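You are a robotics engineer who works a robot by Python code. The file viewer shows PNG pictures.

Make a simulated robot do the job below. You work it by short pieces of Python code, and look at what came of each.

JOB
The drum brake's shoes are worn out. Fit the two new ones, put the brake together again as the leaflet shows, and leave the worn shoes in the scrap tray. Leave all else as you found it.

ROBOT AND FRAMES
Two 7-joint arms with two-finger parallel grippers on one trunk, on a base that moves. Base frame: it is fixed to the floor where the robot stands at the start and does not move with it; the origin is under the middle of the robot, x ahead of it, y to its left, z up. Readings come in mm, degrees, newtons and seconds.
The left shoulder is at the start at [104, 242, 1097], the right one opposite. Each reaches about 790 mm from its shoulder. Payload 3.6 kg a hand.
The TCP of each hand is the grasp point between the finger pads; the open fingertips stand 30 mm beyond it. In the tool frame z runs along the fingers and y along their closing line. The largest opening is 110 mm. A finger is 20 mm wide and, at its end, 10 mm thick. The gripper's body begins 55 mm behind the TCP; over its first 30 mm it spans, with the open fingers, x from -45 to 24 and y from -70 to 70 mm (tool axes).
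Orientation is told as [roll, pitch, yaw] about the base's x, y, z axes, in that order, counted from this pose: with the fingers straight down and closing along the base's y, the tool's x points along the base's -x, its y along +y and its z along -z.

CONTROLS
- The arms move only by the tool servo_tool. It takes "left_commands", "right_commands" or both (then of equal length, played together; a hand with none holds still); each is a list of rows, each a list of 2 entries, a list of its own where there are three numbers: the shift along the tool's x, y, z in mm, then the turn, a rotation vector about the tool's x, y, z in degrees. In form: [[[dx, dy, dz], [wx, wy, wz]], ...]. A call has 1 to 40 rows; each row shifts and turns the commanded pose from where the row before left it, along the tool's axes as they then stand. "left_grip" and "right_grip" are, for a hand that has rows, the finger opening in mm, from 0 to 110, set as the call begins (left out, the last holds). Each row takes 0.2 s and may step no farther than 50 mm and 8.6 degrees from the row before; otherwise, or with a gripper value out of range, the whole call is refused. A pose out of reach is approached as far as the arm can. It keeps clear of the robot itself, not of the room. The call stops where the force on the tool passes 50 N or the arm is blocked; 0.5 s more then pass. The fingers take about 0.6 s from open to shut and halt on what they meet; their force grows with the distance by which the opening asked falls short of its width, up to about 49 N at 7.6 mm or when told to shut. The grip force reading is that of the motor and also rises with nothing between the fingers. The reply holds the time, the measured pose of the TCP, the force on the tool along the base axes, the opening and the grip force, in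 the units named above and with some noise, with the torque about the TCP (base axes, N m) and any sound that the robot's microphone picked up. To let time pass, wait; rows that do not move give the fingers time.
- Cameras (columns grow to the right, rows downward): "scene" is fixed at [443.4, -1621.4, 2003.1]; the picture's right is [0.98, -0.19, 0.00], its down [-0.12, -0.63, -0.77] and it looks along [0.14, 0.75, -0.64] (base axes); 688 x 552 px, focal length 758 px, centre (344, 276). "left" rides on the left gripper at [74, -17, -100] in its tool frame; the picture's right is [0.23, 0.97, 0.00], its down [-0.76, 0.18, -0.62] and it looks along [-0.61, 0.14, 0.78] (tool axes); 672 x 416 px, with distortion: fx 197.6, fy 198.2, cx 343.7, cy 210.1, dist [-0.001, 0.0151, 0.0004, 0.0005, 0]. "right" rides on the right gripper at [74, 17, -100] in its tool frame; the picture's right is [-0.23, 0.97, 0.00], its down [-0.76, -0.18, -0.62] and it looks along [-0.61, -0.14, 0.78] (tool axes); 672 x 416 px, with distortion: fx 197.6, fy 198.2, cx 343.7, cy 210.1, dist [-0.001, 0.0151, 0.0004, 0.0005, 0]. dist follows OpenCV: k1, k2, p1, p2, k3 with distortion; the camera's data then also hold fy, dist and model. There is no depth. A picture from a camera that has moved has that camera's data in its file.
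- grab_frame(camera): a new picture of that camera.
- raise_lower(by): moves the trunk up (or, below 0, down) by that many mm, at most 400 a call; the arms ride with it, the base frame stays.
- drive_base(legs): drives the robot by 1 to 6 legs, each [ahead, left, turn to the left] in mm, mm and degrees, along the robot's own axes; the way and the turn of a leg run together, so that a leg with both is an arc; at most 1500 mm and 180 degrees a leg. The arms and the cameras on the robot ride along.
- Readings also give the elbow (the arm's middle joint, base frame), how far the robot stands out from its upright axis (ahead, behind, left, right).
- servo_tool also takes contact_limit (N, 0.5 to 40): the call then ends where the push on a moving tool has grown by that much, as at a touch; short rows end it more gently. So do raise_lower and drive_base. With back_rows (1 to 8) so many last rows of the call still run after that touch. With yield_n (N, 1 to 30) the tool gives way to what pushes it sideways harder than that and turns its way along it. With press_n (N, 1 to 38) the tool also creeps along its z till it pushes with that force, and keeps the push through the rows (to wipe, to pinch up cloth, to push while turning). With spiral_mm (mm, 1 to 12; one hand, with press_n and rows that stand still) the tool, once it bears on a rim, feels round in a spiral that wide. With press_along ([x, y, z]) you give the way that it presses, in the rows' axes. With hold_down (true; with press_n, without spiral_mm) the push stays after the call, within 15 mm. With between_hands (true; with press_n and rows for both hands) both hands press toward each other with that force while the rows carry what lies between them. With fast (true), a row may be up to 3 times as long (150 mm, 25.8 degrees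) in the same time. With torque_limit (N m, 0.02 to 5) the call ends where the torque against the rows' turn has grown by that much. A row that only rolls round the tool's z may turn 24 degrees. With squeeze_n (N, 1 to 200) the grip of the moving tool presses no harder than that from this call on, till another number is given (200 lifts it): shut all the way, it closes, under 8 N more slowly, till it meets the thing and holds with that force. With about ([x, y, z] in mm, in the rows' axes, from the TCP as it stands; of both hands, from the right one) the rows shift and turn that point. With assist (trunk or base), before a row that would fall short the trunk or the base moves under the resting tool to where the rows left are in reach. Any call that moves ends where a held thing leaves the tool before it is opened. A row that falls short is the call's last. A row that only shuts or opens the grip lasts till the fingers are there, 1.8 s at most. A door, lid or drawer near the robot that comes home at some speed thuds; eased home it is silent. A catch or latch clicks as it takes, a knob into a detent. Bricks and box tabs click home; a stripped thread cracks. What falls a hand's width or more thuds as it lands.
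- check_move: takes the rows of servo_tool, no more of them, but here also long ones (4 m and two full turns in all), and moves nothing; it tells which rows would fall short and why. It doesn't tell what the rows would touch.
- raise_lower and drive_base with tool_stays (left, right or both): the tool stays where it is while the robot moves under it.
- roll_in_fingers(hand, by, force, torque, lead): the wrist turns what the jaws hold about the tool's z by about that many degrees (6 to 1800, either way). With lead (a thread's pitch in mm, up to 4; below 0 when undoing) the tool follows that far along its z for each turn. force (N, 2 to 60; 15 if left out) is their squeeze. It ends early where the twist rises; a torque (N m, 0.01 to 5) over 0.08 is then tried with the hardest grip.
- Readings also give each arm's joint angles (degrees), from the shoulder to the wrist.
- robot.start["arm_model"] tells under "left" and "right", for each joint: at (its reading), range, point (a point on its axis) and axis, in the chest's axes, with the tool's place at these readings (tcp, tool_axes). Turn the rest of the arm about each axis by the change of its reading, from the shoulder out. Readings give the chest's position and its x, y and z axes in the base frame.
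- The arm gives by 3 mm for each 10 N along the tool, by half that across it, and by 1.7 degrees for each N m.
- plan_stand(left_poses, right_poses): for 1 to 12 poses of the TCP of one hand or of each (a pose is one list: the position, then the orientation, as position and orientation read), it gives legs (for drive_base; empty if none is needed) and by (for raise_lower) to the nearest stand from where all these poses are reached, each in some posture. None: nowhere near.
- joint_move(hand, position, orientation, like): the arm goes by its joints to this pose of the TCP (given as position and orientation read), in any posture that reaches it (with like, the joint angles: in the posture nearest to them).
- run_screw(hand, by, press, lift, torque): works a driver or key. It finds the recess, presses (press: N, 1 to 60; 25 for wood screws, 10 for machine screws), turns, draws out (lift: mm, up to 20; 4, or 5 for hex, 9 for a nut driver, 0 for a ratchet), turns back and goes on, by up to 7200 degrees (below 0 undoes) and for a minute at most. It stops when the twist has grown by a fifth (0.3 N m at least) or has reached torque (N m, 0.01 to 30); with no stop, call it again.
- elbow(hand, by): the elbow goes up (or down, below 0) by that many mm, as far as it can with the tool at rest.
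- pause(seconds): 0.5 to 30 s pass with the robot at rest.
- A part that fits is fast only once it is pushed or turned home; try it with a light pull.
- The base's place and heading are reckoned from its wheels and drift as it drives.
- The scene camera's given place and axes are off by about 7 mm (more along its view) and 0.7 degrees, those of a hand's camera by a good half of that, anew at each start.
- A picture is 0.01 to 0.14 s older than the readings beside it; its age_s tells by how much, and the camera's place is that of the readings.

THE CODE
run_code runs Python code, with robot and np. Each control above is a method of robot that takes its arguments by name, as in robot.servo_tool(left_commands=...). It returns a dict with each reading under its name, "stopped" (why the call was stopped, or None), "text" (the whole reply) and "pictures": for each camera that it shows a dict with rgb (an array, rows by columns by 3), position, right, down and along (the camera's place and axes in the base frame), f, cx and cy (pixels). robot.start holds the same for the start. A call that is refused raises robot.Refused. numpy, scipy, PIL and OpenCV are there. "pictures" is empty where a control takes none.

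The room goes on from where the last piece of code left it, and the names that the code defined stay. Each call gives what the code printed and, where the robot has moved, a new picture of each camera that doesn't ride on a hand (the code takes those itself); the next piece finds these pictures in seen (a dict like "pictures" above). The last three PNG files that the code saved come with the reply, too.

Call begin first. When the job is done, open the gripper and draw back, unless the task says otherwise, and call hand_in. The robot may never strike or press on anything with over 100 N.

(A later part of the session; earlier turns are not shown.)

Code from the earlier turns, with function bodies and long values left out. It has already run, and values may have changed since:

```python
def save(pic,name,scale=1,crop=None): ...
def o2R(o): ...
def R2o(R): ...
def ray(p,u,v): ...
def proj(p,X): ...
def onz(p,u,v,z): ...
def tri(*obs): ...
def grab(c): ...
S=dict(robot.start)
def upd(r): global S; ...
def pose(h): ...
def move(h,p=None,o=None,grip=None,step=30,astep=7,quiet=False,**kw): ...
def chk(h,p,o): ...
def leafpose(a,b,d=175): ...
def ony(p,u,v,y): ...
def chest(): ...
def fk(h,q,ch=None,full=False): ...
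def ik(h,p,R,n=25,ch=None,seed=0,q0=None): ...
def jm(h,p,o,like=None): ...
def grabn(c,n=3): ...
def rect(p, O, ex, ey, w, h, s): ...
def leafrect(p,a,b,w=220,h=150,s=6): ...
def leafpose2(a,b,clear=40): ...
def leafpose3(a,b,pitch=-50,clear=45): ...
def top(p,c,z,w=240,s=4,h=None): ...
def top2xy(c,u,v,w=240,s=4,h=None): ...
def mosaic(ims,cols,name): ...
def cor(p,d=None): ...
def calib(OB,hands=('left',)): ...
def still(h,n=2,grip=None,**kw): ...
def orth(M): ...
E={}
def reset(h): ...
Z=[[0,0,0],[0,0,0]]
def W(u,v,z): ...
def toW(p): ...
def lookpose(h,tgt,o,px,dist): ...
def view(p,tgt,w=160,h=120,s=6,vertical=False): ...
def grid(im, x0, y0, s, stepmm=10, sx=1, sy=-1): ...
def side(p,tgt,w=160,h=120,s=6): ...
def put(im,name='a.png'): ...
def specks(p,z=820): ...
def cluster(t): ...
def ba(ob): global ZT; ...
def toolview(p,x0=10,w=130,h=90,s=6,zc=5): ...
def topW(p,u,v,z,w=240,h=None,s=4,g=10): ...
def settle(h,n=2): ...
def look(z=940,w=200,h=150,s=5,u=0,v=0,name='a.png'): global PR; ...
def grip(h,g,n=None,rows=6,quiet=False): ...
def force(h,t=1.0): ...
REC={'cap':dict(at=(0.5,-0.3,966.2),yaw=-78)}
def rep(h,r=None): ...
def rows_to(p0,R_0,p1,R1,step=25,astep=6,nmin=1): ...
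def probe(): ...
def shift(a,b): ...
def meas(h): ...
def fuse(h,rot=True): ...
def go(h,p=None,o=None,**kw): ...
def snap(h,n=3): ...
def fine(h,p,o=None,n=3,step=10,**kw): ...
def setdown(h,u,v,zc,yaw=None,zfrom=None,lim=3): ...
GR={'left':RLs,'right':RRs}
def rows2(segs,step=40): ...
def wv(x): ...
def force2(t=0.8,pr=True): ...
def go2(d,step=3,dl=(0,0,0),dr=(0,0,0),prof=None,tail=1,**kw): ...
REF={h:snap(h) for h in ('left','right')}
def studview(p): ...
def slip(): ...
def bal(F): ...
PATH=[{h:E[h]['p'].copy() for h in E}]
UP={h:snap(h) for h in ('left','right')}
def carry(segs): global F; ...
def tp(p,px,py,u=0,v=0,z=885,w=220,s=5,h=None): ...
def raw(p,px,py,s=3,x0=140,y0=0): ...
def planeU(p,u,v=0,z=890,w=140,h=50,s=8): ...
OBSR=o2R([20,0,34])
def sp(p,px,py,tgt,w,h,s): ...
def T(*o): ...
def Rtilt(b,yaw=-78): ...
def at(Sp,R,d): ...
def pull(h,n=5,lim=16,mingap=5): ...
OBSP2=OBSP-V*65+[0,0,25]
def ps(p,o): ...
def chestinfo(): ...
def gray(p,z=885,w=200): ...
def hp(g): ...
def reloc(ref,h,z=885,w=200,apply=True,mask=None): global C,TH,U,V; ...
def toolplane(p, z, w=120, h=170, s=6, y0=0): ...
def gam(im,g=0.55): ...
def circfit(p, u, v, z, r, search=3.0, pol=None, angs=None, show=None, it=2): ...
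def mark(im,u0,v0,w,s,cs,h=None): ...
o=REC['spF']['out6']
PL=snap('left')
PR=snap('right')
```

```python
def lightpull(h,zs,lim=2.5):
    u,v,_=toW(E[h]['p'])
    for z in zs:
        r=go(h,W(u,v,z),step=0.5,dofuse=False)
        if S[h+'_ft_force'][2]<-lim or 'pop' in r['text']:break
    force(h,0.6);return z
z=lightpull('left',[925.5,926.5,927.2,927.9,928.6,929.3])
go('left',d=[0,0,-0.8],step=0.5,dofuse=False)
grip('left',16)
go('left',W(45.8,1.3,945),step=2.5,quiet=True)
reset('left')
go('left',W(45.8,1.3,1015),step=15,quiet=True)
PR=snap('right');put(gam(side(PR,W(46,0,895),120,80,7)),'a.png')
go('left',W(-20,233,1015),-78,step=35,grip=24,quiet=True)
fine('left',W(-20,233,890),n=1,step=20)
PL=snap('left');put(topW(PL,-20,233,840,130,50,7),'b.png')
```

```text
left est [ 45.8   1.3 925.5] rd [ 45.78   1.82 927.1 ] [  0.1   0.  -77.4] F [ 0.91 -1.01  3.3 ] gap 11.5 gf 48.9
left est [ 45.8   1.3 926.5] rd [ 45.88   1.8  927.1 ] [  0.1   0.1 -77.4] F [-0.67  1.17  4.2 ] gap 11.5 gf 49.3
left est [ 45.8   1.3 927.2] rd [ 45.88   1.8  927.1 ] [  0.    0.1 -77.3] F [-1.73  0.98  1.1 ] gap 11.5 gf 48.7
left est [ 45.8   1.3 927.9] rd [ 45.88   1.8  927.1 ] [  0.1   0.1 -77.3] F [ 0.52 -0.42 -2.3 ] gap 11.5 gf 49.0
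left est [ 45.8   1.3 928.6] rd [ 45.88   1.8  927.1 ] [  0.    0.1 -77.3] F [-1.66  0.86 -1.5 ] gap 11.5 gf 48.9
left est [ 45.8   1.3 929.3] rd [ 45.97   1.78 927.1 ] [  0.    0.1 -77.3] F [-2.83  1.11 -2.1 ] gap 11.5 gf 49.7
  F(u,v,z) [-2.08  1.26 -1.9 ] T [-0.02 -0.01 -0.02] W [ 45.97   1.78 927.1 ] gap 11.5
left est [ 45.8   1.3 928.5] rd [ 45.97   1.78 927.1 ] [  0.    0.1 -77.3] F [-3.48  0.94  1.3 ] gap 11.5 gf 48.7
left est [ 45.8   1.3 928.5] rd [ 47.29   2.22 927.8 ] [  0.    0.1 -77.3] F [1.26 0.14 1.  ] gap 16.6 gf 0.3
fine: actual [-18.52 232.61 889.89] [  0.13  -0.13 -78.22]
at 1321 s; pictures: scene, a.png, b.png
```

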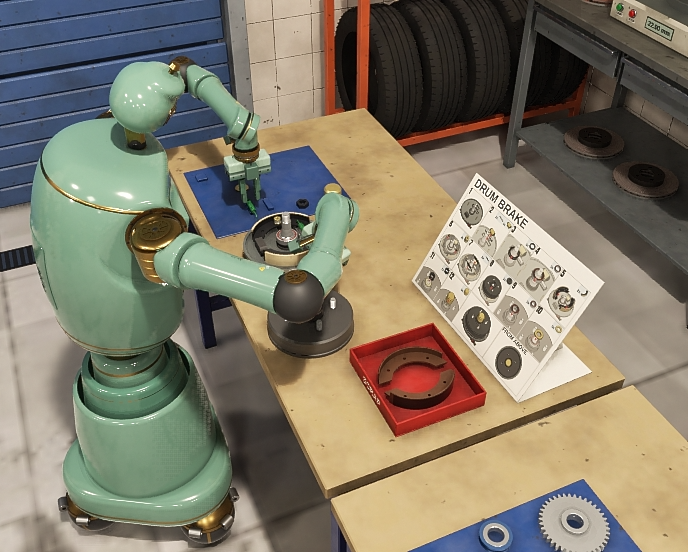

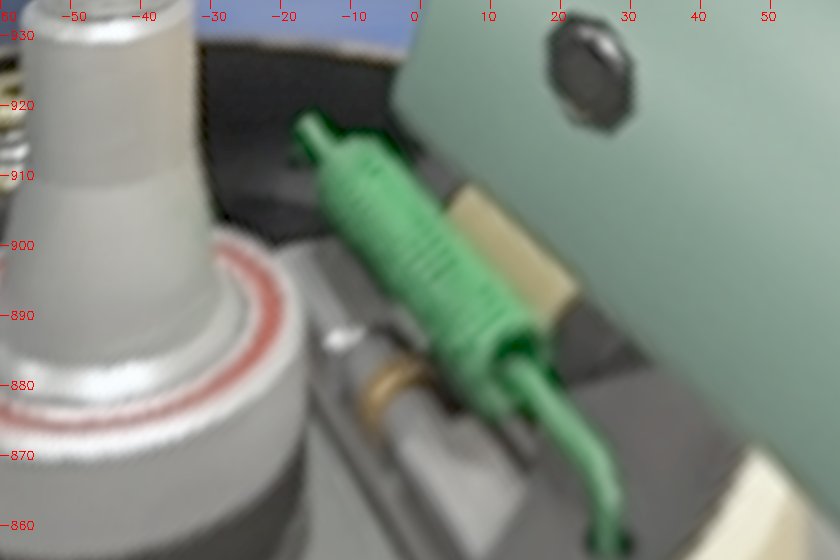

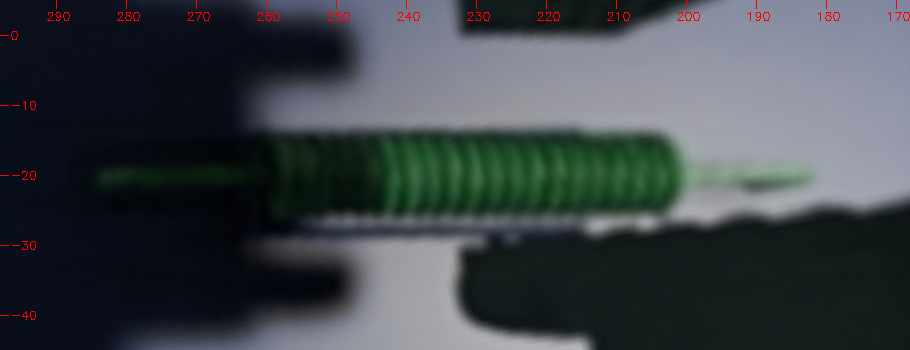

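```python
fine('left',W(-20.6,233.6,873.0),n=1,step=2)
grip('left',0,45,rows=8);force('left',0.5)
PL=snap('left');print(toW(PL['tcp']))
put(np.hstack([gam(toolplane(PL,31,50,130,6)),gam(toolplane(REC['spF']['pic'],31,50,130,6))]),'b.png')
```

```text
fine: actual [-20.63 234.15 872.72] [  0.08  -0.15 -78.19]
left est [-20.61 233.74 872.93] rd [-20.01 232.44 871.4 ] [  0.   -0.1 -78.1] F [ 0.16  0.27 -0.2 ] gap 11.5 gf 49.0
  F(u,v,z) [-0.54 -0.6   0.1 ] T [ 0.02  0.04 -0.02] W [-20.01 232.44 871.4 ] gap 11.5
[-20.71 233.32 872.65]
at 1327 s; pictures: scene, b.png
```

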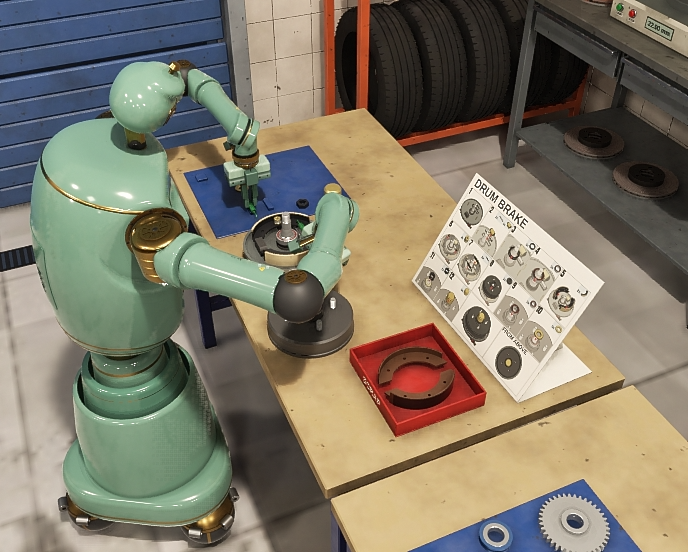

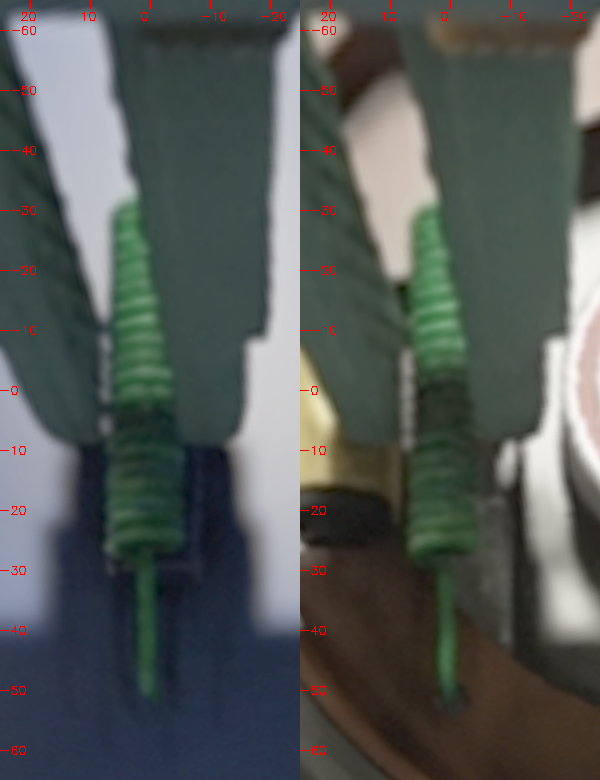

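```python
go('left',W(-20.6,233.6,895),step=3,quiet=True)
go('left',W(-25,233,1015),step=20,quiet=True)
go('left',W(-44.5,1.3,1015),-77.6,step=25,quiet=True)
fine('left',W(-44.5,1.3,960),-77.6,n=1,step=8)
fine('left',W(-44.5,1.3,940),-77.6,n=1,step=4)
PL=snap('left');PR=snap('right')
put(gam(topW(PL,-45,50,888.7,60,40,12)),'b.png')
put(gam(side(PR,W(-44,-49,895),50,60,10)),'a.png')
```

```text
fine: actual [-44.77   1.39 960.33] [  0.06   0.05 -77.71]
fine: actual [-43.96   1.9  939.72] [  0.03  -0.01 -77.7 ]
at 1340 s; pictures: scene, b.png, a.png
```

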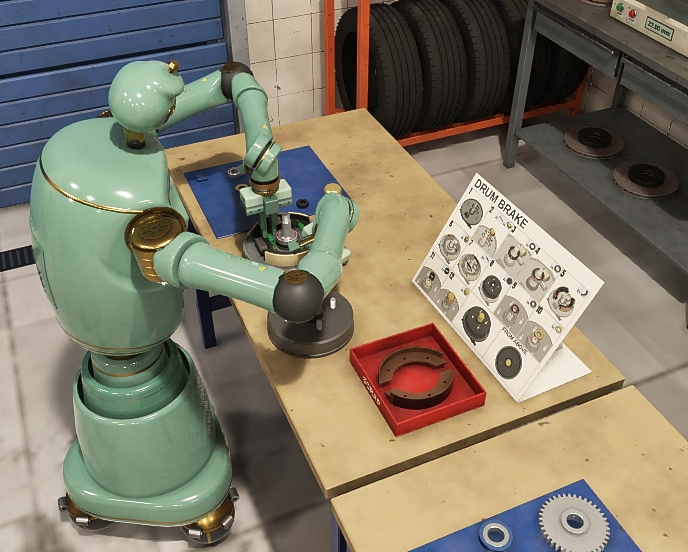

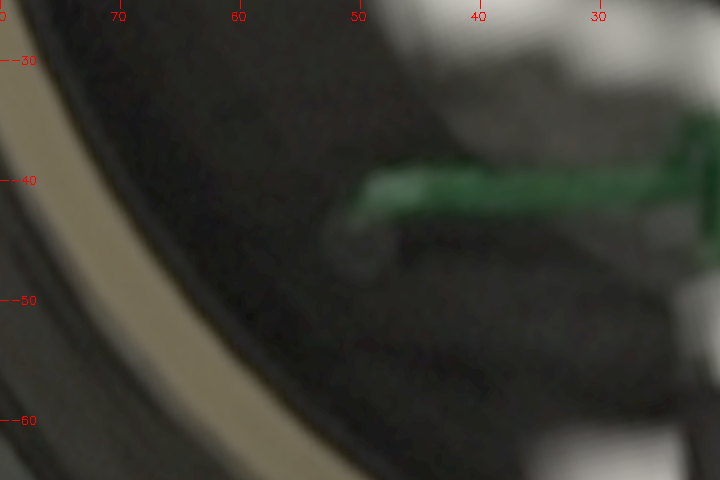

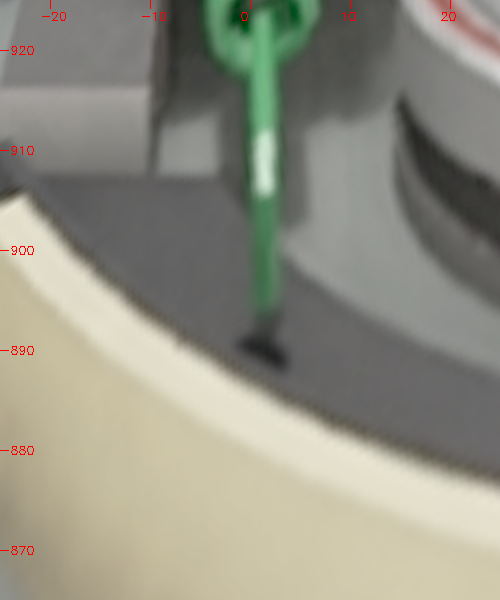

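```python
for z in [938,935,932,930]:
    r=go('left',W(-45.0,0.7,z),-77.2,step=0.8,contact_limit=4,dofuse=False)
    if r['stopped']:break
force('left',0.6)
PL=snap('left');PR=snap('right')
put(gam(topW(PL,-45,50,888.7,60,40,12)),'b.png')
put(gam(side(PR,W(-44,-49,895),50,60,10)),'a.png')
```

```text
left est [-45.    0.7 938. ] rd [-45.08   0.99 937.8 ] [  0.    0.  -77.7] F [ 0.66  0.68 -0.4 ] gap 11.5 gf 49.4
left est [-45.    0.7 935. ] rd [-43.68   1.82 934.7 ] [  0.    0.  -77.7] F [-0.73 -0.05  0.5 ] gap 11.5 gf 49.0
left est [-45.    0.7 932. ] rd [-44.79   0.42 931.4 ] [  0.    0.  -77.7] F [-0.15  0.24  0.1 ] gap 11.5 gf 48.5
left est [-45.    0.7 930. ] rd [-44.9   -0.58 928.7 ] [  0.    0.  -77.7] F [-0.1   0.02  0.2 ] gap 11.5 gf 49.0
  F(u,v,z) [-0.49  0.1  -0.2 ] T [ 0.02  0.01 -0.02] W [-44.88  -0.48 928.8 ] gap 11.5
at 1346 s; pictures: scene, b.png, a.png
```

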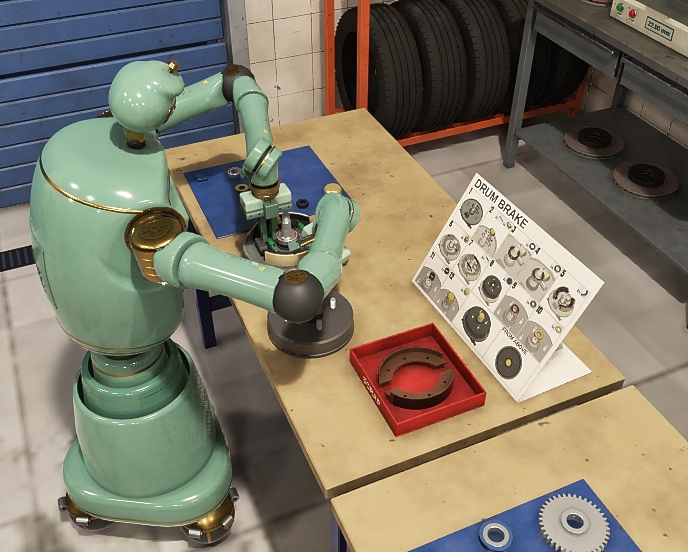

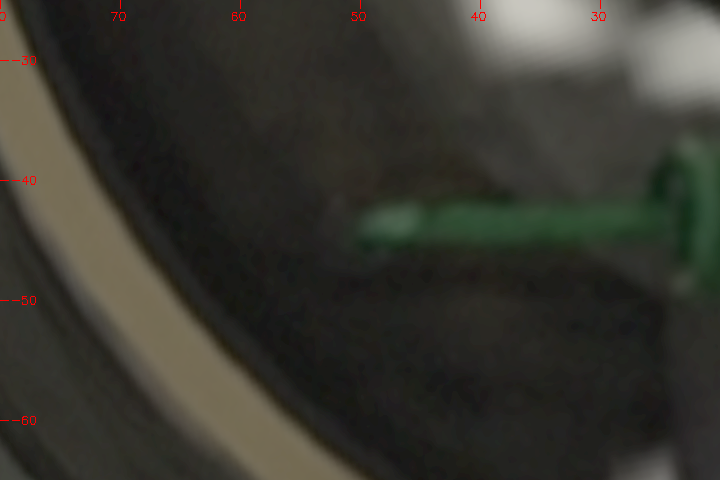

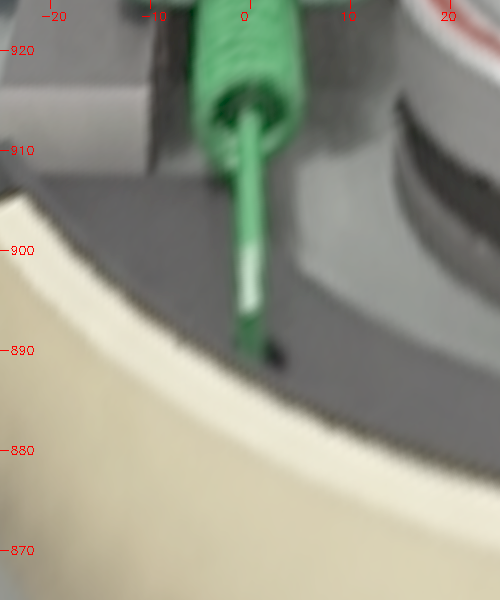

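```python
for z in [929,928.2,927.4,926.6,925.8,925,924.2,923.4]:
    r=go('left',W(-44.4,0.9,z),step=0.5,contact_limit=14,dofuse=False)
    if r['stopped'] or S['left_ft_force'][2]>7:break
force('left',0.6)
PL=snap('left');PR=snap('right')
put(np.hstack([gam(side(PR,W(-44,-30,895),70,60,8)),gam(side(REC['spN']['picR'],W(-44,-30,895),70,60,8))]),'a.png')
put(np.hstack([gam(toolplane(PL,31,50,130,6)),gam(toolplane(REC['spF']['pic'],31,50,130,6))]),'b.png')
```

```text
left est [-44.4   0.9 929. ] rd [-44.41  -0.68 928.3 ] [  0.    0.  -77.7] F [ 0.39 -0.08 -0.3 ] gap 11.5 gf 48.6
left est [-44.4   0.9 928.2] rd [-44.68  -0.52 927.8 ] [  0.    0.  -77.7] F [-0.34 -0.13  0.  ] gap 11.5 gf 49.0
left est [-44.4   0.9 927.4] rd [-44.88   1.46 927.1 ] [  0.    0.  -77.7] F [-0.09  0.53  0.6 ] gap 11.5 gf 49.0
left est [-44.4   0.9 926.6] rd [-44.55   0.58 926.3 ] [  0.    0.  -77.7] F [-0.49  0.1   0.3 ] gap 11.5 gf 48.6
left est [-44.4   0.9 925.8] rd [-44.63   0.69 926.3 ] [  0.    0.  -77.7] F [0.18 0.37 0.1 ] gap 11.5 gf 48.9
left est [-44.4   0.9 925. ] rd [-44.9    0.85 926.2 ] [ -0.1   0.1 -77.6] F [-0.09  0.53  1.4 ] gap 11.5 gf 49.3
left est [-44.4   0.9 924.2] rd [-44.12   2.12 927.4 ] [ -0.1   0.1 -77.6] F [0.28 1.78 6.3 ] gap 11.5 gf 48.9
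   | heard: snap
left est [-44.4   0.9 923.4] rd [-44.12   2.12 927.4 ] [  0.   -0.1 -77.7] F [-0.63  1.36  6.8 ] gap 11.5 gf 48.7
  F(u,v,z) [-1.28  1.19  6.  ] T [-0.03  0.05  0.  ] W [-44.12   2.12 927.4 ] gap 11.5
at 1355 s; pictures: scene, a.png, b.png
```

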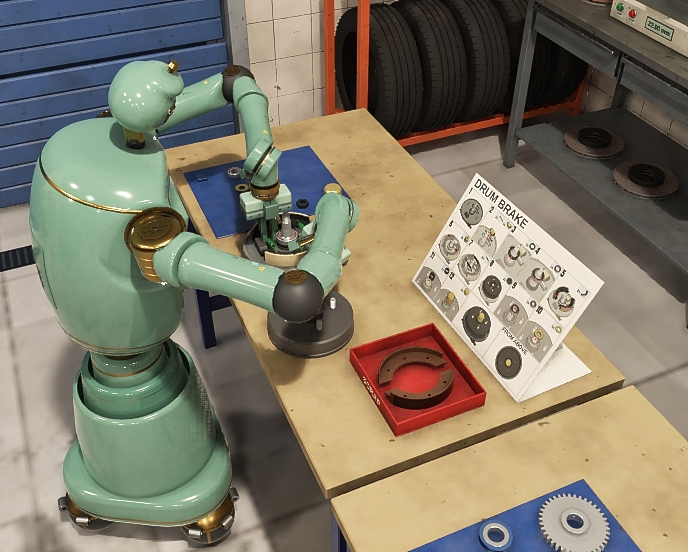

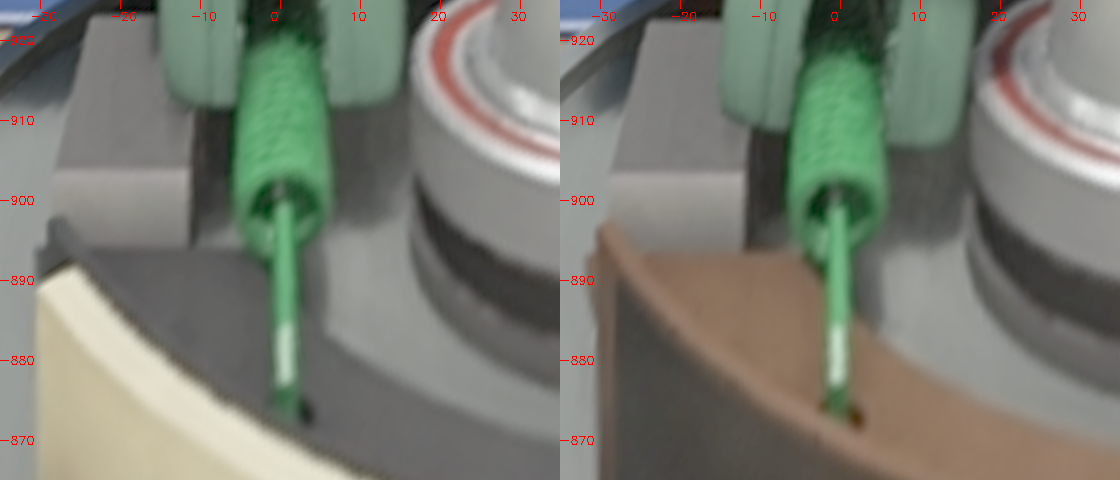

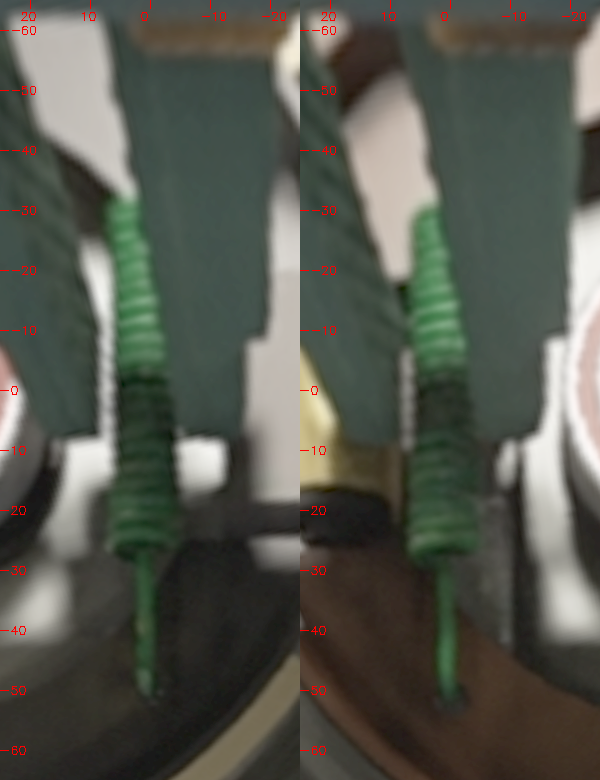

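```python
z=lightpull('left',[924.8,925.8,926.6,927.3,928.0,928.7])
go('left',d=[0,0,-0.8],step=0.5,dofuse=False)
grip('left',16)
go('left',W(-44.4,0.9,945),step=2.5,quiet=True)
reset('left')
go('left',W(-44.4,0.9,1015),step=15,quiet=True)
go('right',d=[0,0,30],step=10,quiet=True)
go('right',OBSP2+np.array([0,0,6]),OBSR,step=12,quiet=True)
go('left',W(1,-64,1015),-78,step=20,grip=25,quiet=True)
fine('left',W(1,-64,940),n=1,step=10)
go('left',W(1,-64,923),step=2,contact_limit=5)
grip('left',0,35,rows=8);force('left',0.5)
z=lightpull('left',[923.6,924.2,924.8,925.4,926,926.6])
go('left',W(1,-64,923),step=0.5,dofuse=False)
grip('left',25)
go('left',W(0.9,-63.7,940),step=3,quiet=True)
reset('left')
go('left',W(0.9,-63.7,1030),step=15,quiet=True)
fine('left',W(0,0,1030),n=1,grip=110)
PL=snap('left');put(gam(topW(PL,0,0,888.7,220,220,4)),'c.png')
```

```text
left est [-44.4   0.9 924.8] rd [-44.12   2.12 927.4 ] [  0.1   0.  -77.5] F [ 0.15 -0.24  4.2 ] gap 11.5 gf 48.7
left est [-44.4   0.9 925.8] rd [-44.1    2.22 927.4 ] [  0.   -0.1 -77.5] F [ 1.18 -2.6   3.1 ] gap 11.5 gf 49.8
left est [-44.4   0.9 926.6] rd [-44.03   2.1  927.4 ] [ -0.2  -0.1 -77.6] F [-1.2  -0.36  1.9 ] gap 11.5 gf 49.0
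left est [-44.4   0.9 927.3] rd [-44.03   2.1  927.4 ] [ -0.2  -0.1 -77.6] F [-1.73  0.06  1.4 ] gap 11.5 gf 48.8
left est [-44.4   0.9 928. ] rd [-44.03   2.1  927.4 ] [  0.    0.  -77.5] F [-0.67  3.11  0.1 ] gap 11.5 gf 49.1
left est [-44.4   0.9 928.7] rd [-44.12   2.12 927.4 ] [  0.   -0.1 -77.5] F [ 0.34 -0.79 -3.8 ] gap 11.5 gf 49.3
  F(u,v,z) [ 0.83 -1.4  -5.2 ] T [-0.05  0.02  0.01] W [-44.12   2.12 927.4 ] gap 11.5
left est [-44.4   0.9 927.9] rd [-44.    2.2 927.4] [ -0.1  -0.1 -77.7] F [-2.35 -1.44 -2.5 ] gap 11.5 gf 48.8
left est [-44.4   0.9 927.9] rd [-42.91   1.56 927.4 ] [ -0.1  -0.1 -77.1] F [ 0.15 -0.24 -0.7 ] gap 16.4 gf 0.1
fine: actual [ -0.65 -65.13 939.88] [  0.    -0.08 -78.22]
left est [  1.09 -64.32 922.76] rd [  2.06 -64.85 921.8 ] [ -0.1  -0.1 -78.2] F [-1.07  0.74 -0.2 ] gap 25.2 gf 0.2
left est [  1.09 -64.32 922.76] rd [  0.85 -66.22 921.4 ] [  0.1   0.2 -78.1] F [-2.03  0.53  1.5 ] gap 14.9 gf 29.1
  F(u,v,z) [-1.8   0.18  1.7 ] T [0.02 0.1  0.02] W [  0.85 -66.22 921.4 ] gap 14.9
left est [  1.09 -64.32 923.6 ] rd [  0.95 -66.24 921.4 ] [  0.    0.3 -78.1] F [-3.13  2.1   0.  ] gap 14.9 gf 29.5
left est [  1.09 -64.32 924.2 ] rd [  0.87 -66.13 921.4 ] [  0.    0.1 -78.1] F [-2.53 -1.81 -3.6 ] gap 14.9 gf 29.9
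  F(u,v,z) [-1.9  -1.23 -2.2 ] T [-0.05  0.08  0.  ] W [  0.87 -66.13 921.4 ] gap 14.9
left est [  1. -64. 923.] rd [  0.87 -66.13 921.4 ] [  0.    0.1 -78.1] F [-2.33 -2.78  0.3 ] gap 14.9 gf 29.6
left est [  1. -64. 923.] rd [  2.13 -65.47 922.8 ] [  0.    0.1 -78.1] F [ 0.84 -0.38  0.9 ] gap 24.9 gf 0.0
fine: actual [  -1.13   -0.5  1029.41] [  0.02   0.05 -78.25]
at 1392 s; pictures: scene, c.png
```

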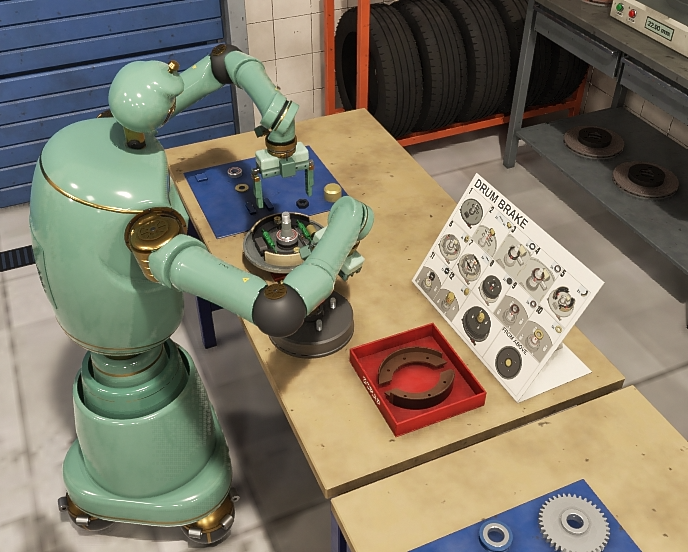

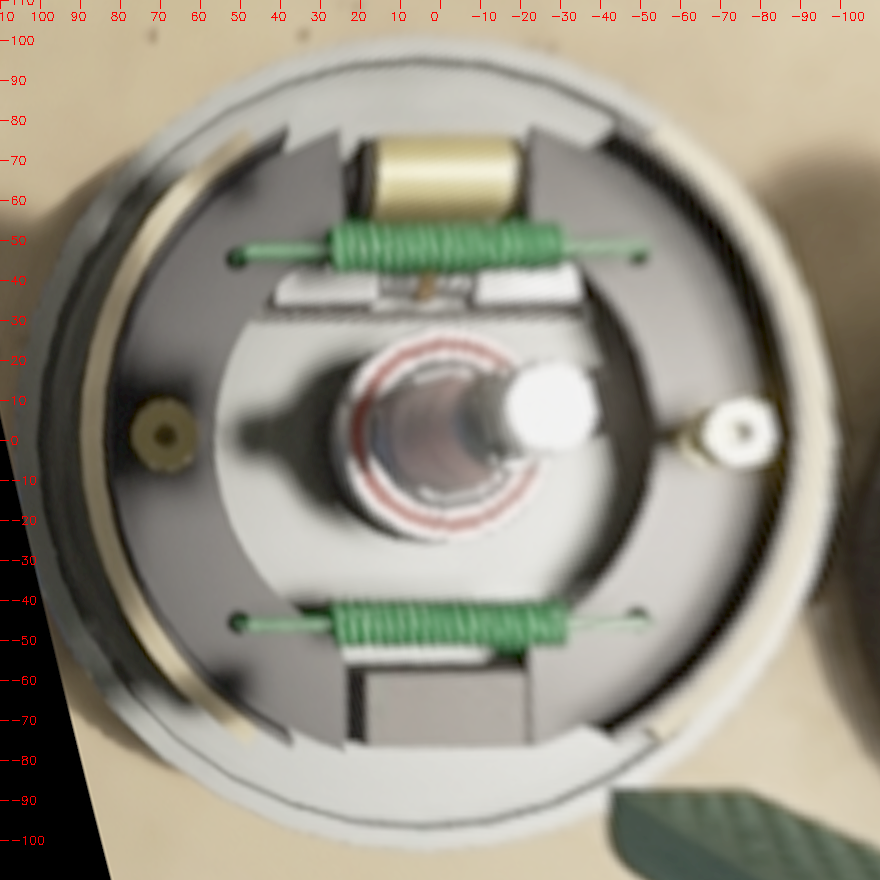

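```python
def sh(x,d=0):
    if isinstance(x,dict):
        if 'rgb' in x: return 'pic@'+str(toW(x['tcp'])) if 'tcp' in x else 'pic'
        return {k:sh(v) for k,v in x.items()}
    if isinstance(x,(list,tuple)): return [sh(v) for v in x]
    return x
print(sh(REC['drum']));print(sh(REF));print(sh(UP));print({k:R2o(v) for k,v in GR.items()})
```

```text
{'pic0': 'pic@[  0.1   -0.06 975.48]', 'at': [np.float64(0.49257794975784636), np.float64(0.20705270133921047), np.float64(946.6027735090481)], 'yaw': -78, 'table': {'left': array([ -36.75, -180.26,  895.06]), 'right': array([ -36.98, -310.42,  895.57])}, 'pics': {'left': 'pic@[ -35.53 -180.6   924.22]', 'right': 'pic@[ -36.81 -310.42  923.95]'}}
{'left': 'pic@[  2.48  64.44 952.87]', 'right': 'pic@[  2.1  -65.19 953.32]'}
{'left': 'pic@[   2.59   64.51 1070.77]', 'right': 'pic@[   3.34  -64.37 1071.75]'}
{'left': array([ -0., -30., -78.]), 'right': array([  0., -30., 102.])}
at 1392 s; pictures: none, as the robot has not moved
```

```python
go('right',d=[0,0,60],step=15,quiet=True)
go('right',W(-37,-310.4,1000),GR['right'],step=15,astep=6,grip=30)
go('left',W(-37,-60,1050),GR['left'],step=15,astep=5,grip=30)
go('left',W(-36.75,-180.3,1030),step=20,quiet=True)
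fine('right',W(-37,-310.4,924),GR['right'],n=1,step=10)
go('left',W(-36.75,-180.3,960),step=10,contact_limit=8)
fine('left',W(-36.75,-180.3,924),GR['left'],n=1,step=5)
print(S['left_joint angles'],S['right_joint angles'])
PL=snap('left');PR=snap('right')
P0=REC['drum']['pics']
mosaic([topW(PL,-37,-191.5,888,60,60,7),topW(P0['left'],-37,-191.5,888,60,60,7),topW(PR,-37,-299.5,888,60,60,7),topW(P0['right'],-37,-299.5,888,60,60,7)],2,'a.png')
```

```text
right est [ -37.03 -310.5   999.97] rd [ -37.44 -312.24  998.6 ] [  0.  -30.  102.3] F [ 0.74 -0.36  0.3 ] gap 30.0 gf 0.1
left est [ -37.09  -59.98 1050.12] rd [ -36.94  -59.32 1051.6 ] [  0.2 -30.  -78.1] F [ 0.22  0.06 -0.4 ] gap 33.0 gf 0.5
fine: actual [ -37.03 -310.91  924.66] [  0.03 -30.   101.88]
left est [ -36.7  -179.94  960.28] rd [ -35.96 -178.32  961.1 ] [  0.1 -30.1 -78.1] F [0.5  0.41 0.7 ] gap 29.9 gf 0.1
fine: actual [ -35.78 -179.57  923.43] [  0.21 -30.06 -78.14]
[103.5, -9.6, -90.6, 90.3, 103.1, -70.5, 31.1] [103.5, 93.1, -90.3, 120.4, 143.9, -91.0, -39.3]
at 1411 s; pictures: scene, a.png
```

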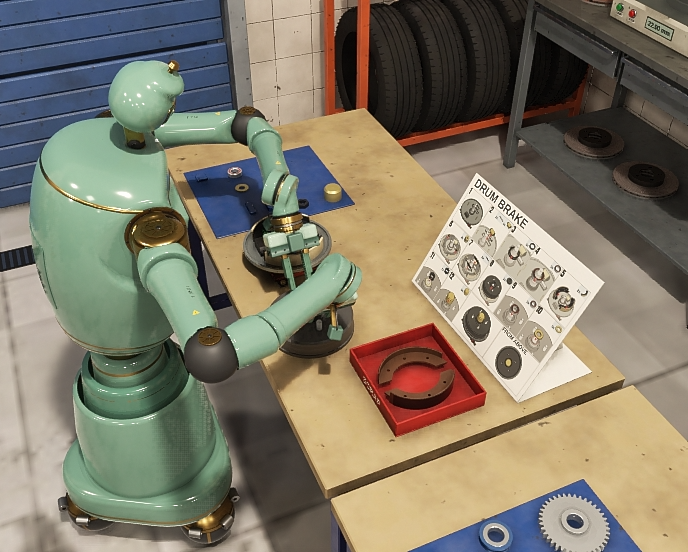

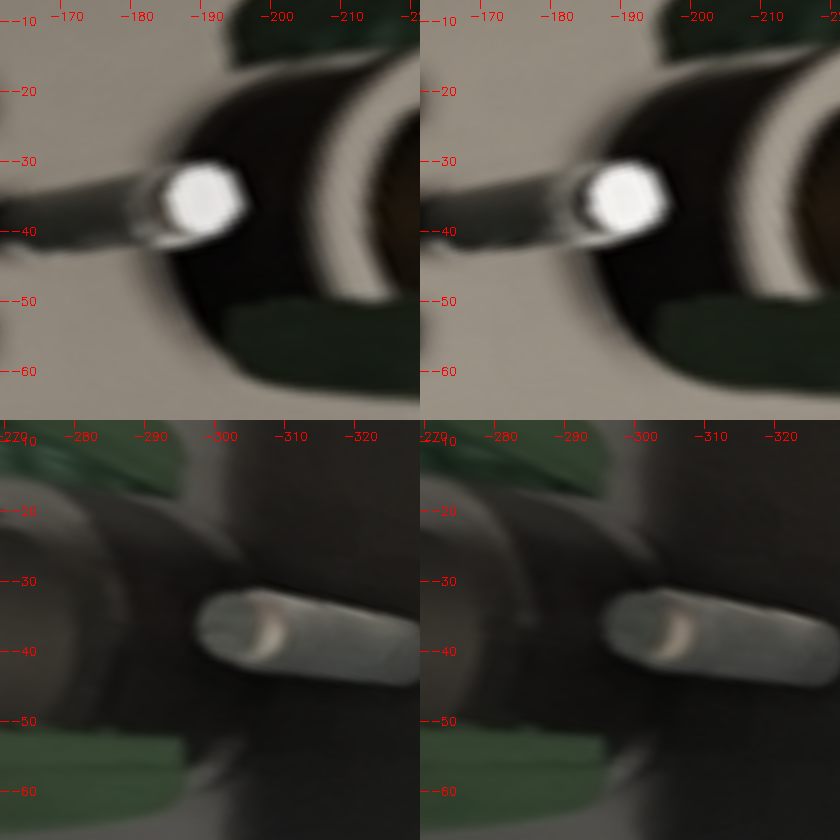

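```python
for h,(u,v) in (('left',(-36.75,-180.5)),('right',(-37,-310.6))):
    go(h,W(u,v,901),step=3,contact_limit=6,quiet=True)
    r=go(h,W(u,v,890),step=0.8,contact_limit=3)
    print(toW(meas(h)[0]))
    go(h,d=[0,0,1.5],step=0.8)
F=force2()
for h in E: print(h,toW(meas(h)[0]),R2o(meas(h)[1]))
```

```text
left est [ -36.82 -180.45  894.56] rd [ -35.61 -180.54  893.9 ] [  0.  -30.1 -78.1] F [-0.43  0.4   1.2 ] gap 30.3 gf 0.4
   | stopped in row 10 (left hand): the force on the tool changed by as much as was asked; the commanded pose now lies on the row's line, as far along as the tool got
[ -37.06 -180.55  894.55]
left est [ -36.43 -180.2   895.97] rd [ -34.55 -179.85  895.  ] [  0.1 -30.1 -78.1] F [-0.23  0.36  0.9 ] gap 30.0 gf 0.0
right est [ -37.04 -310.64  894.72] rd [ -36.03 -312.34  893.5 ] [  0.1 -30.  102. ] F [-0.39  0.08  2.4 ] gap 30.0 gf 0.1
   | stopped in row 12 (right hand): the force on the tool changed by as much as was asked; the commanded pose now lies on the row's line, as far along as the tool got
[ -36.69 -312.04  894.71]
right est [ -36.69 -311.09  896.31] rd [ -36.55 -311.92  895.5 ] [  0.1 -30.  101.8] F [-0.41 -0.01 -0.3 ] gap 29.9 gf 0.0
 L [-0.04  0.1   0.2 ] [ -35.12 -180.13  895.8 ] T [ 0.    0.   -0.02] | R [ 0.2  -0.17 -0.07] [ -36.65 -311.9   895.4 ] T [-0.01  0.02 -0.01] sum [ 0.16 -0.06  0.13] 30.0 29.9
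left [ -35.63 -179.84  896.9 ] [  0.17 -30.06 -78.15]
right [ -36.01 -312.09  896.5 ] [  0.11 -30.03 101.86]
at 1423 s; pictures: scene
```

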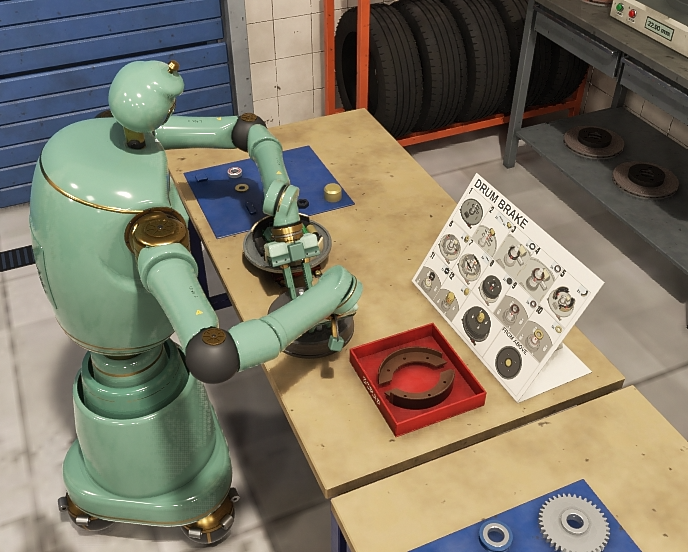

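```python
go2([0,0,-0.6],1,dl=(-0.7,-0.3,0),dr=(-0.4,0.9,0))
r=upd(robot.servo_tool(left_commands=[Z]*8,right_commands=[Z]*8,left_grip=0,right_grip=0,squeeze_n=200))
F=force2()
print(S['left_grasp_force'],S['right_grasp_force'])
slip()
```

```text
L [0.61 0.03 0.13] [ -36.68 -179.8   895.9 ] T [ 0.09  0.12 -0.11] | R [0.51 0.36 1.07] [ -37.15 -309.95  895.  ] T [-0.13  0.01 -0.09] sum [1.12 0.4  1.2 ] 10.8 11.3
49.1 49.1
at 1427 s; pictures: scene, a.png
```

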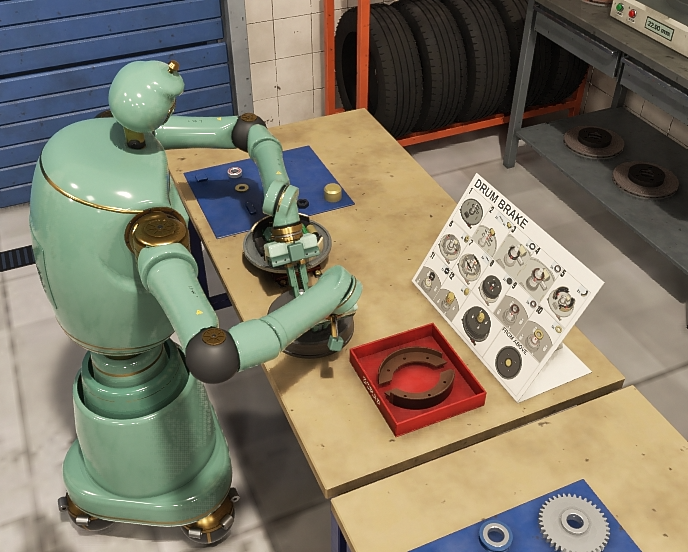

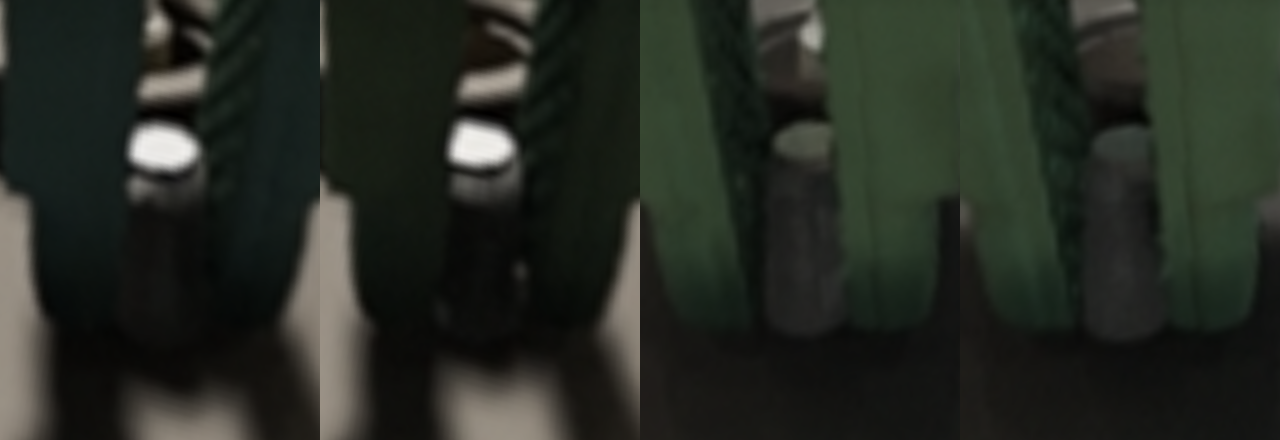

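```python
T0={h:toW(meas(h)[0]) for h in E};print(T0)
REF_old=REF;REF={h:snap(h) for h in E}
print(len(PATH),[np.round(toW(p['left'])) for p in PATH])
for i in range(7):
    dl,dr=bal(F)
    r=go2([0,0,1.5],0.75,dl,dr);F=force2(0.5)
    if r['stopped'] or min(F['left'][2],F['right'][2])<-20: break
slip()
```

```text
{'left': array([ -36.53, -179.68,  896.78]), 'right': array([ -37.02, -310.51,  895.35])}
25 [array([  1.,  65., 998.]), array([   1.,   65., 1013.]), array([   1.,   65., 1028.]), array([   1.,   64., 1043.]), array([   1.,   63., 1059.]), array([   1.,   63., 1074.]), array([   2.,   39., 1074.]), array([   3.,   15., 1074.]), array([   4.,   -9., 1074.]), array([   5.,  -33., 1074.]), array([   6.,  -57., 1074.]), array([   7.,  -81., 1075.]), array([   8., -105., 1075.]), array([   9., -129., 1075.]), array([  10., -153., 1075.]), array([  10., -153., 1060.]), array([  10., -153., 1045.]), array([  -1., -161., 1030.]), array([ -12., -168., 1015.]), array([ -23., -176., 1000.]), array([ -34., -183.,  985.]), array([ -34., -183.,  967.]), array([ -34., -183.,  949.]), array([ -34., -183.,  934.]), array([ -34., -183.,  922.])]
 L [-1.88  4.94 -3.27] [ -36.59 -179.82  896.  ] T [-0.04  0.04 -0.04] | R [ 4.67 -1.78 -3.18] [ -37.15 -309.95  895.  ] T [-0.02 -0.08 -0.03] sum [ 2.79  3.16 -6.45] 10.8 11.3
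 L [ 0.27  3.66 -4.83] [ -36.65 -180.12  896.  ] T [-0.04  0.04 -0.05] | R [ 1.17  1.53 -6.2 ] [ -37.29 -310.12  895.1 ] T [-0.01 -0.15 -0.05] sum [  1.44   5.19 -11.03] 10.8 11.3
 L [-0.44  4.43 -7.24] [ -36.59 -180.33  895.5 ] T [ 0.17 -0.04  0.08] | R [ -0.15  -2.63 -12.43] [ -37.   -311.62  895.3 ] T [-0.22 -0.14 -0.06] sum [ -0.59   1.8  -19.67] 10.8 11.3
 L [ -0.46   1.68 -12.96] [ -35.61 -181.97  897.  ] T [ 0.14  0.04 -0.03] | R [  0.34  -1.87 -13.27] [ -35.41 -311.85  895.5 ] T [-0.24 -0.02 -0.08] sum [ -0.12  -0.19 -26.23] 10.8 11.3
 L [ -0.03   0.92 -14.28] [ -35.29 -179.49  897.7 ] T [0.19 0.04 0.01] | R [ -0.01  -1.12 -15.43] [ -36.91 -311.23  897.2 ] T [-0.22 -0.02  0.  ] sum [ -0.04  -0.21 -29.71] 10.8 11.3
 L [ -1.     1.2  -14.98] [ -35.58 -180.85  901.1 ] T [ 0.18  0.05 -0.06] | R [  1.06  -1.06 -14.25] [ -36.19 -311.69  900.1 ] T [-0.14 -0.04 -0.16] sum [  0.06   0.14 -29.23] 10.8 11.3
 L [ -1.07   1.19 -15.45] [ -34.58 -179.53  901.2 ] T [ 0.25  0.03 -0.05] | R [  0.73  -0.25 -13.91] [ -37.02 -312.23  899.1 ] T [-0.14 -0.07 -0.08] sum [ -0.33   0.94 -29.36] 10.8 11.3
at 1436 s; pictures: scene, a.png
```

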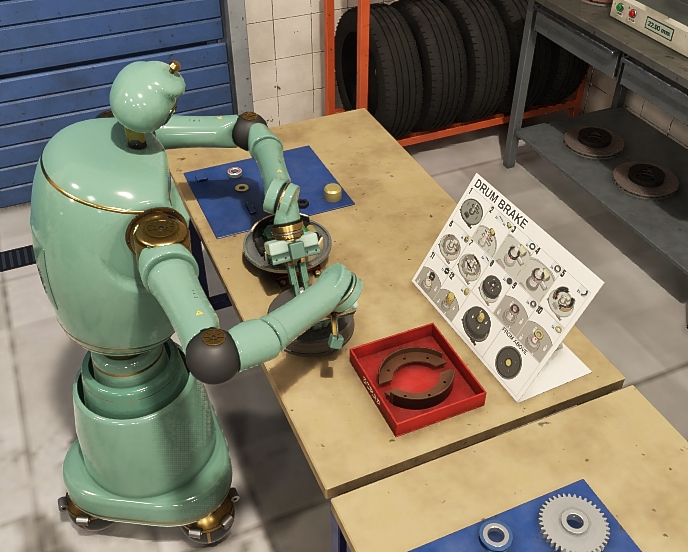

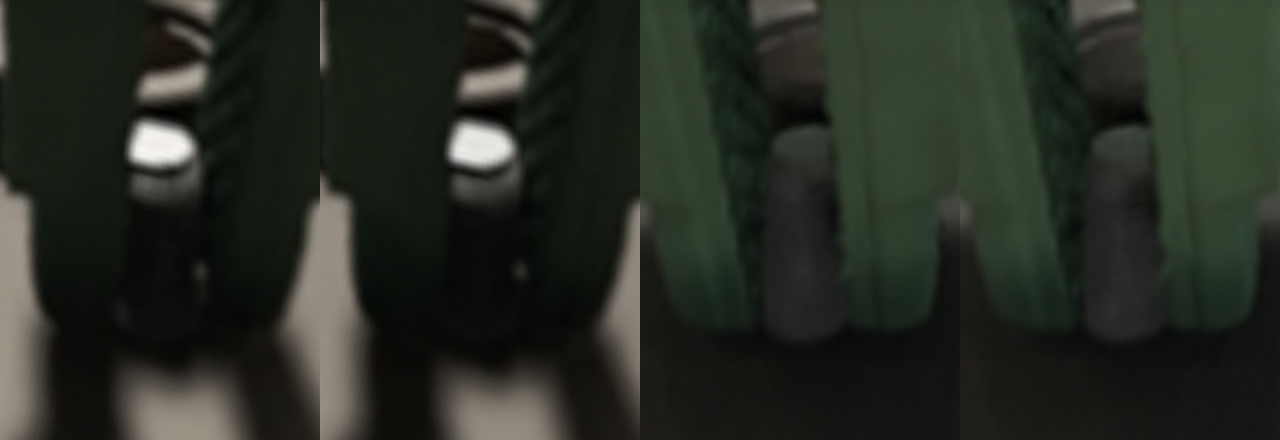

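```python
print({h:toW(E[h]['p']) for h in E})
ok=carry([[0,0,14],[0,0,15],[0,0,16],[0,0,17],[0,0,17]])
if ok: ok=carry([[11,7.3,15]]*4+[[0,0,15]]*2)
print({h:toW(E[h]['p']) for h in E});print(S['left_joint angles'],S['right_joint angles'])
slip()
```

```text
{'left': array([ -37.53, -179.2 ,  906.39]), 'right': array([ -36.7 , -311.49,  905.69])}
 L [ -0.74   1.84 -15.22] [ -35.07 -180.86  915.4 ] T [ 0.21  0.03 -0.02] | R [  1.11  -1.95 -14.35] [ -35.93 -310.92  913.8 ] T [-0.13 -0.07 -0.08] sum [  0.37  -0.11 -29.57] 10.8 11.3
 L [ -0.69   1.29 -14.41] [ -35.05 -180.76  930.8 ] T [ 0.22  0.02 -0.03] | R [  0.99  -1.44 -15.09] [ -34.85 -311.15  928.3 ] T [-0.18 -0.03 -0.06] sum [  0.31  -0.15 -29.5 ] 10.8 11.3
 L [ -0.4   -0.73 -19.56] [ -34.65 -180.34  948.  ] T [ 0.47  0.08 -0.02] | R [  0.49  -0.04 -10.03] [ -35.29 -311.78  945.8 ] T [ 0.24 -0.08 -0.05] sum [  0.09  -0.78 -29.59] 10.8 11.3
 L [  1.07  -3.25 -16.59] [ -36.89 -178.84  966.1 ] T [0.32 0.06 0.02] | R [ -1.14   3.28 -12.79] [ -38.29 -310.01  964.3 ] T [-0.11 -0.06  0.09] sum [ -0.08   0.03 -29.38] 10.8 11.3
 L [  0.25   0.83 -16.47] [ -36.06 -178.81  982.7 ] T [ 0.25  0.05 -0.01] | R [  0.15  -1.07 -12.61] [ -37.3  -312.06  979.4 ] T [-0.01 -0.04  0.01] sum [  0.4   -0.25 -29.08] 10.8 11.3
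 L [ -0.37  -0.84 -15.7 ] [ -24.13 -171.74  997.9 ] T [ 0.16  0.06 -0.03] | R [  0.02   0.55 -14.13] [ -24.97 -303.13  994.2 ] T [-0.06 -0.05  0.01] sum [ -0.35  -0.29 -29.83] 10.8 11.3
 L [ -0.76  -3.29 -13.28] [ -13.41 -165.53 1015.2 ] T [0.12 0.08 0.01] | R [ -0.04   3.5  -16.02] [ -13.12 -295.02 1012.7 ] T [-0.23 -0.08 -0.04] sum [ -0.81   0.2  -29.3 ] 10.8 11.3
 L [ -0.68  -1.   -10.26] [  -1.99 -157.02 1029.4 ] T [-0.13  0.06 -0.03] | R [  0.5    1.24 -18.91] [  -1.61 -287.96 1027.6 ] T [-0.41 -0.06 -0.04] sum [ -0.18   0.24 -29.17] 10.8 11.3
 L [  0.34   0.8  -11.8 ] [   8.6  -150.99 1045.  ] T [-0.    0.04  0.05] | R [ -0.63  -0.8  -17.95] [   9.43 -281.72 1043.4 ] T [-0.4  -0.09  0.01] sum [ -0.29  -0.   -29.75] 10.8 11.3
 L [  1.12   0.1  -14.25] [   8.18 -150.08 1060.1 ] T [0.18 0.05 0.08] | R [ -0.58  -0.06 -15.34] [  10.3  -280.06 1058.  ] T [-0.28 -0.03  0.07] sum [  0.54   0.04 -29.59] 10.8 11.3
   | right hand out of reach, approached as far as the arm can: row 9 (row 9: joint 5 at its end (1 is at the shoulder); short by 3.0 mm and 0.0 degrees)
 L [  0.46   2.65 -16.47] [   9.56 -150.78 1072.6 ] T [ 0.38 -0.01 -0.06] | R [ -1.07  -2.79 -12.82] [   9.22 -281.77 1069.9 ] T [-0.12 -0.05  0.11] sum [ -0.61  -0.14 -29.29] 10.8 11.3
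{'left': array([   6.47, -150.72, 1075.15]), 'right': array([   7.3 , -281.58, 1074.93])}
[116.1, -5.8, -78.5, 81.7, 125.9, -85.5, 24.8] [113.3, 77.8, -76.0, 108.8, 162.9, -114.6, -13.4]
at 1468 s; pictures: scene, a.png
```

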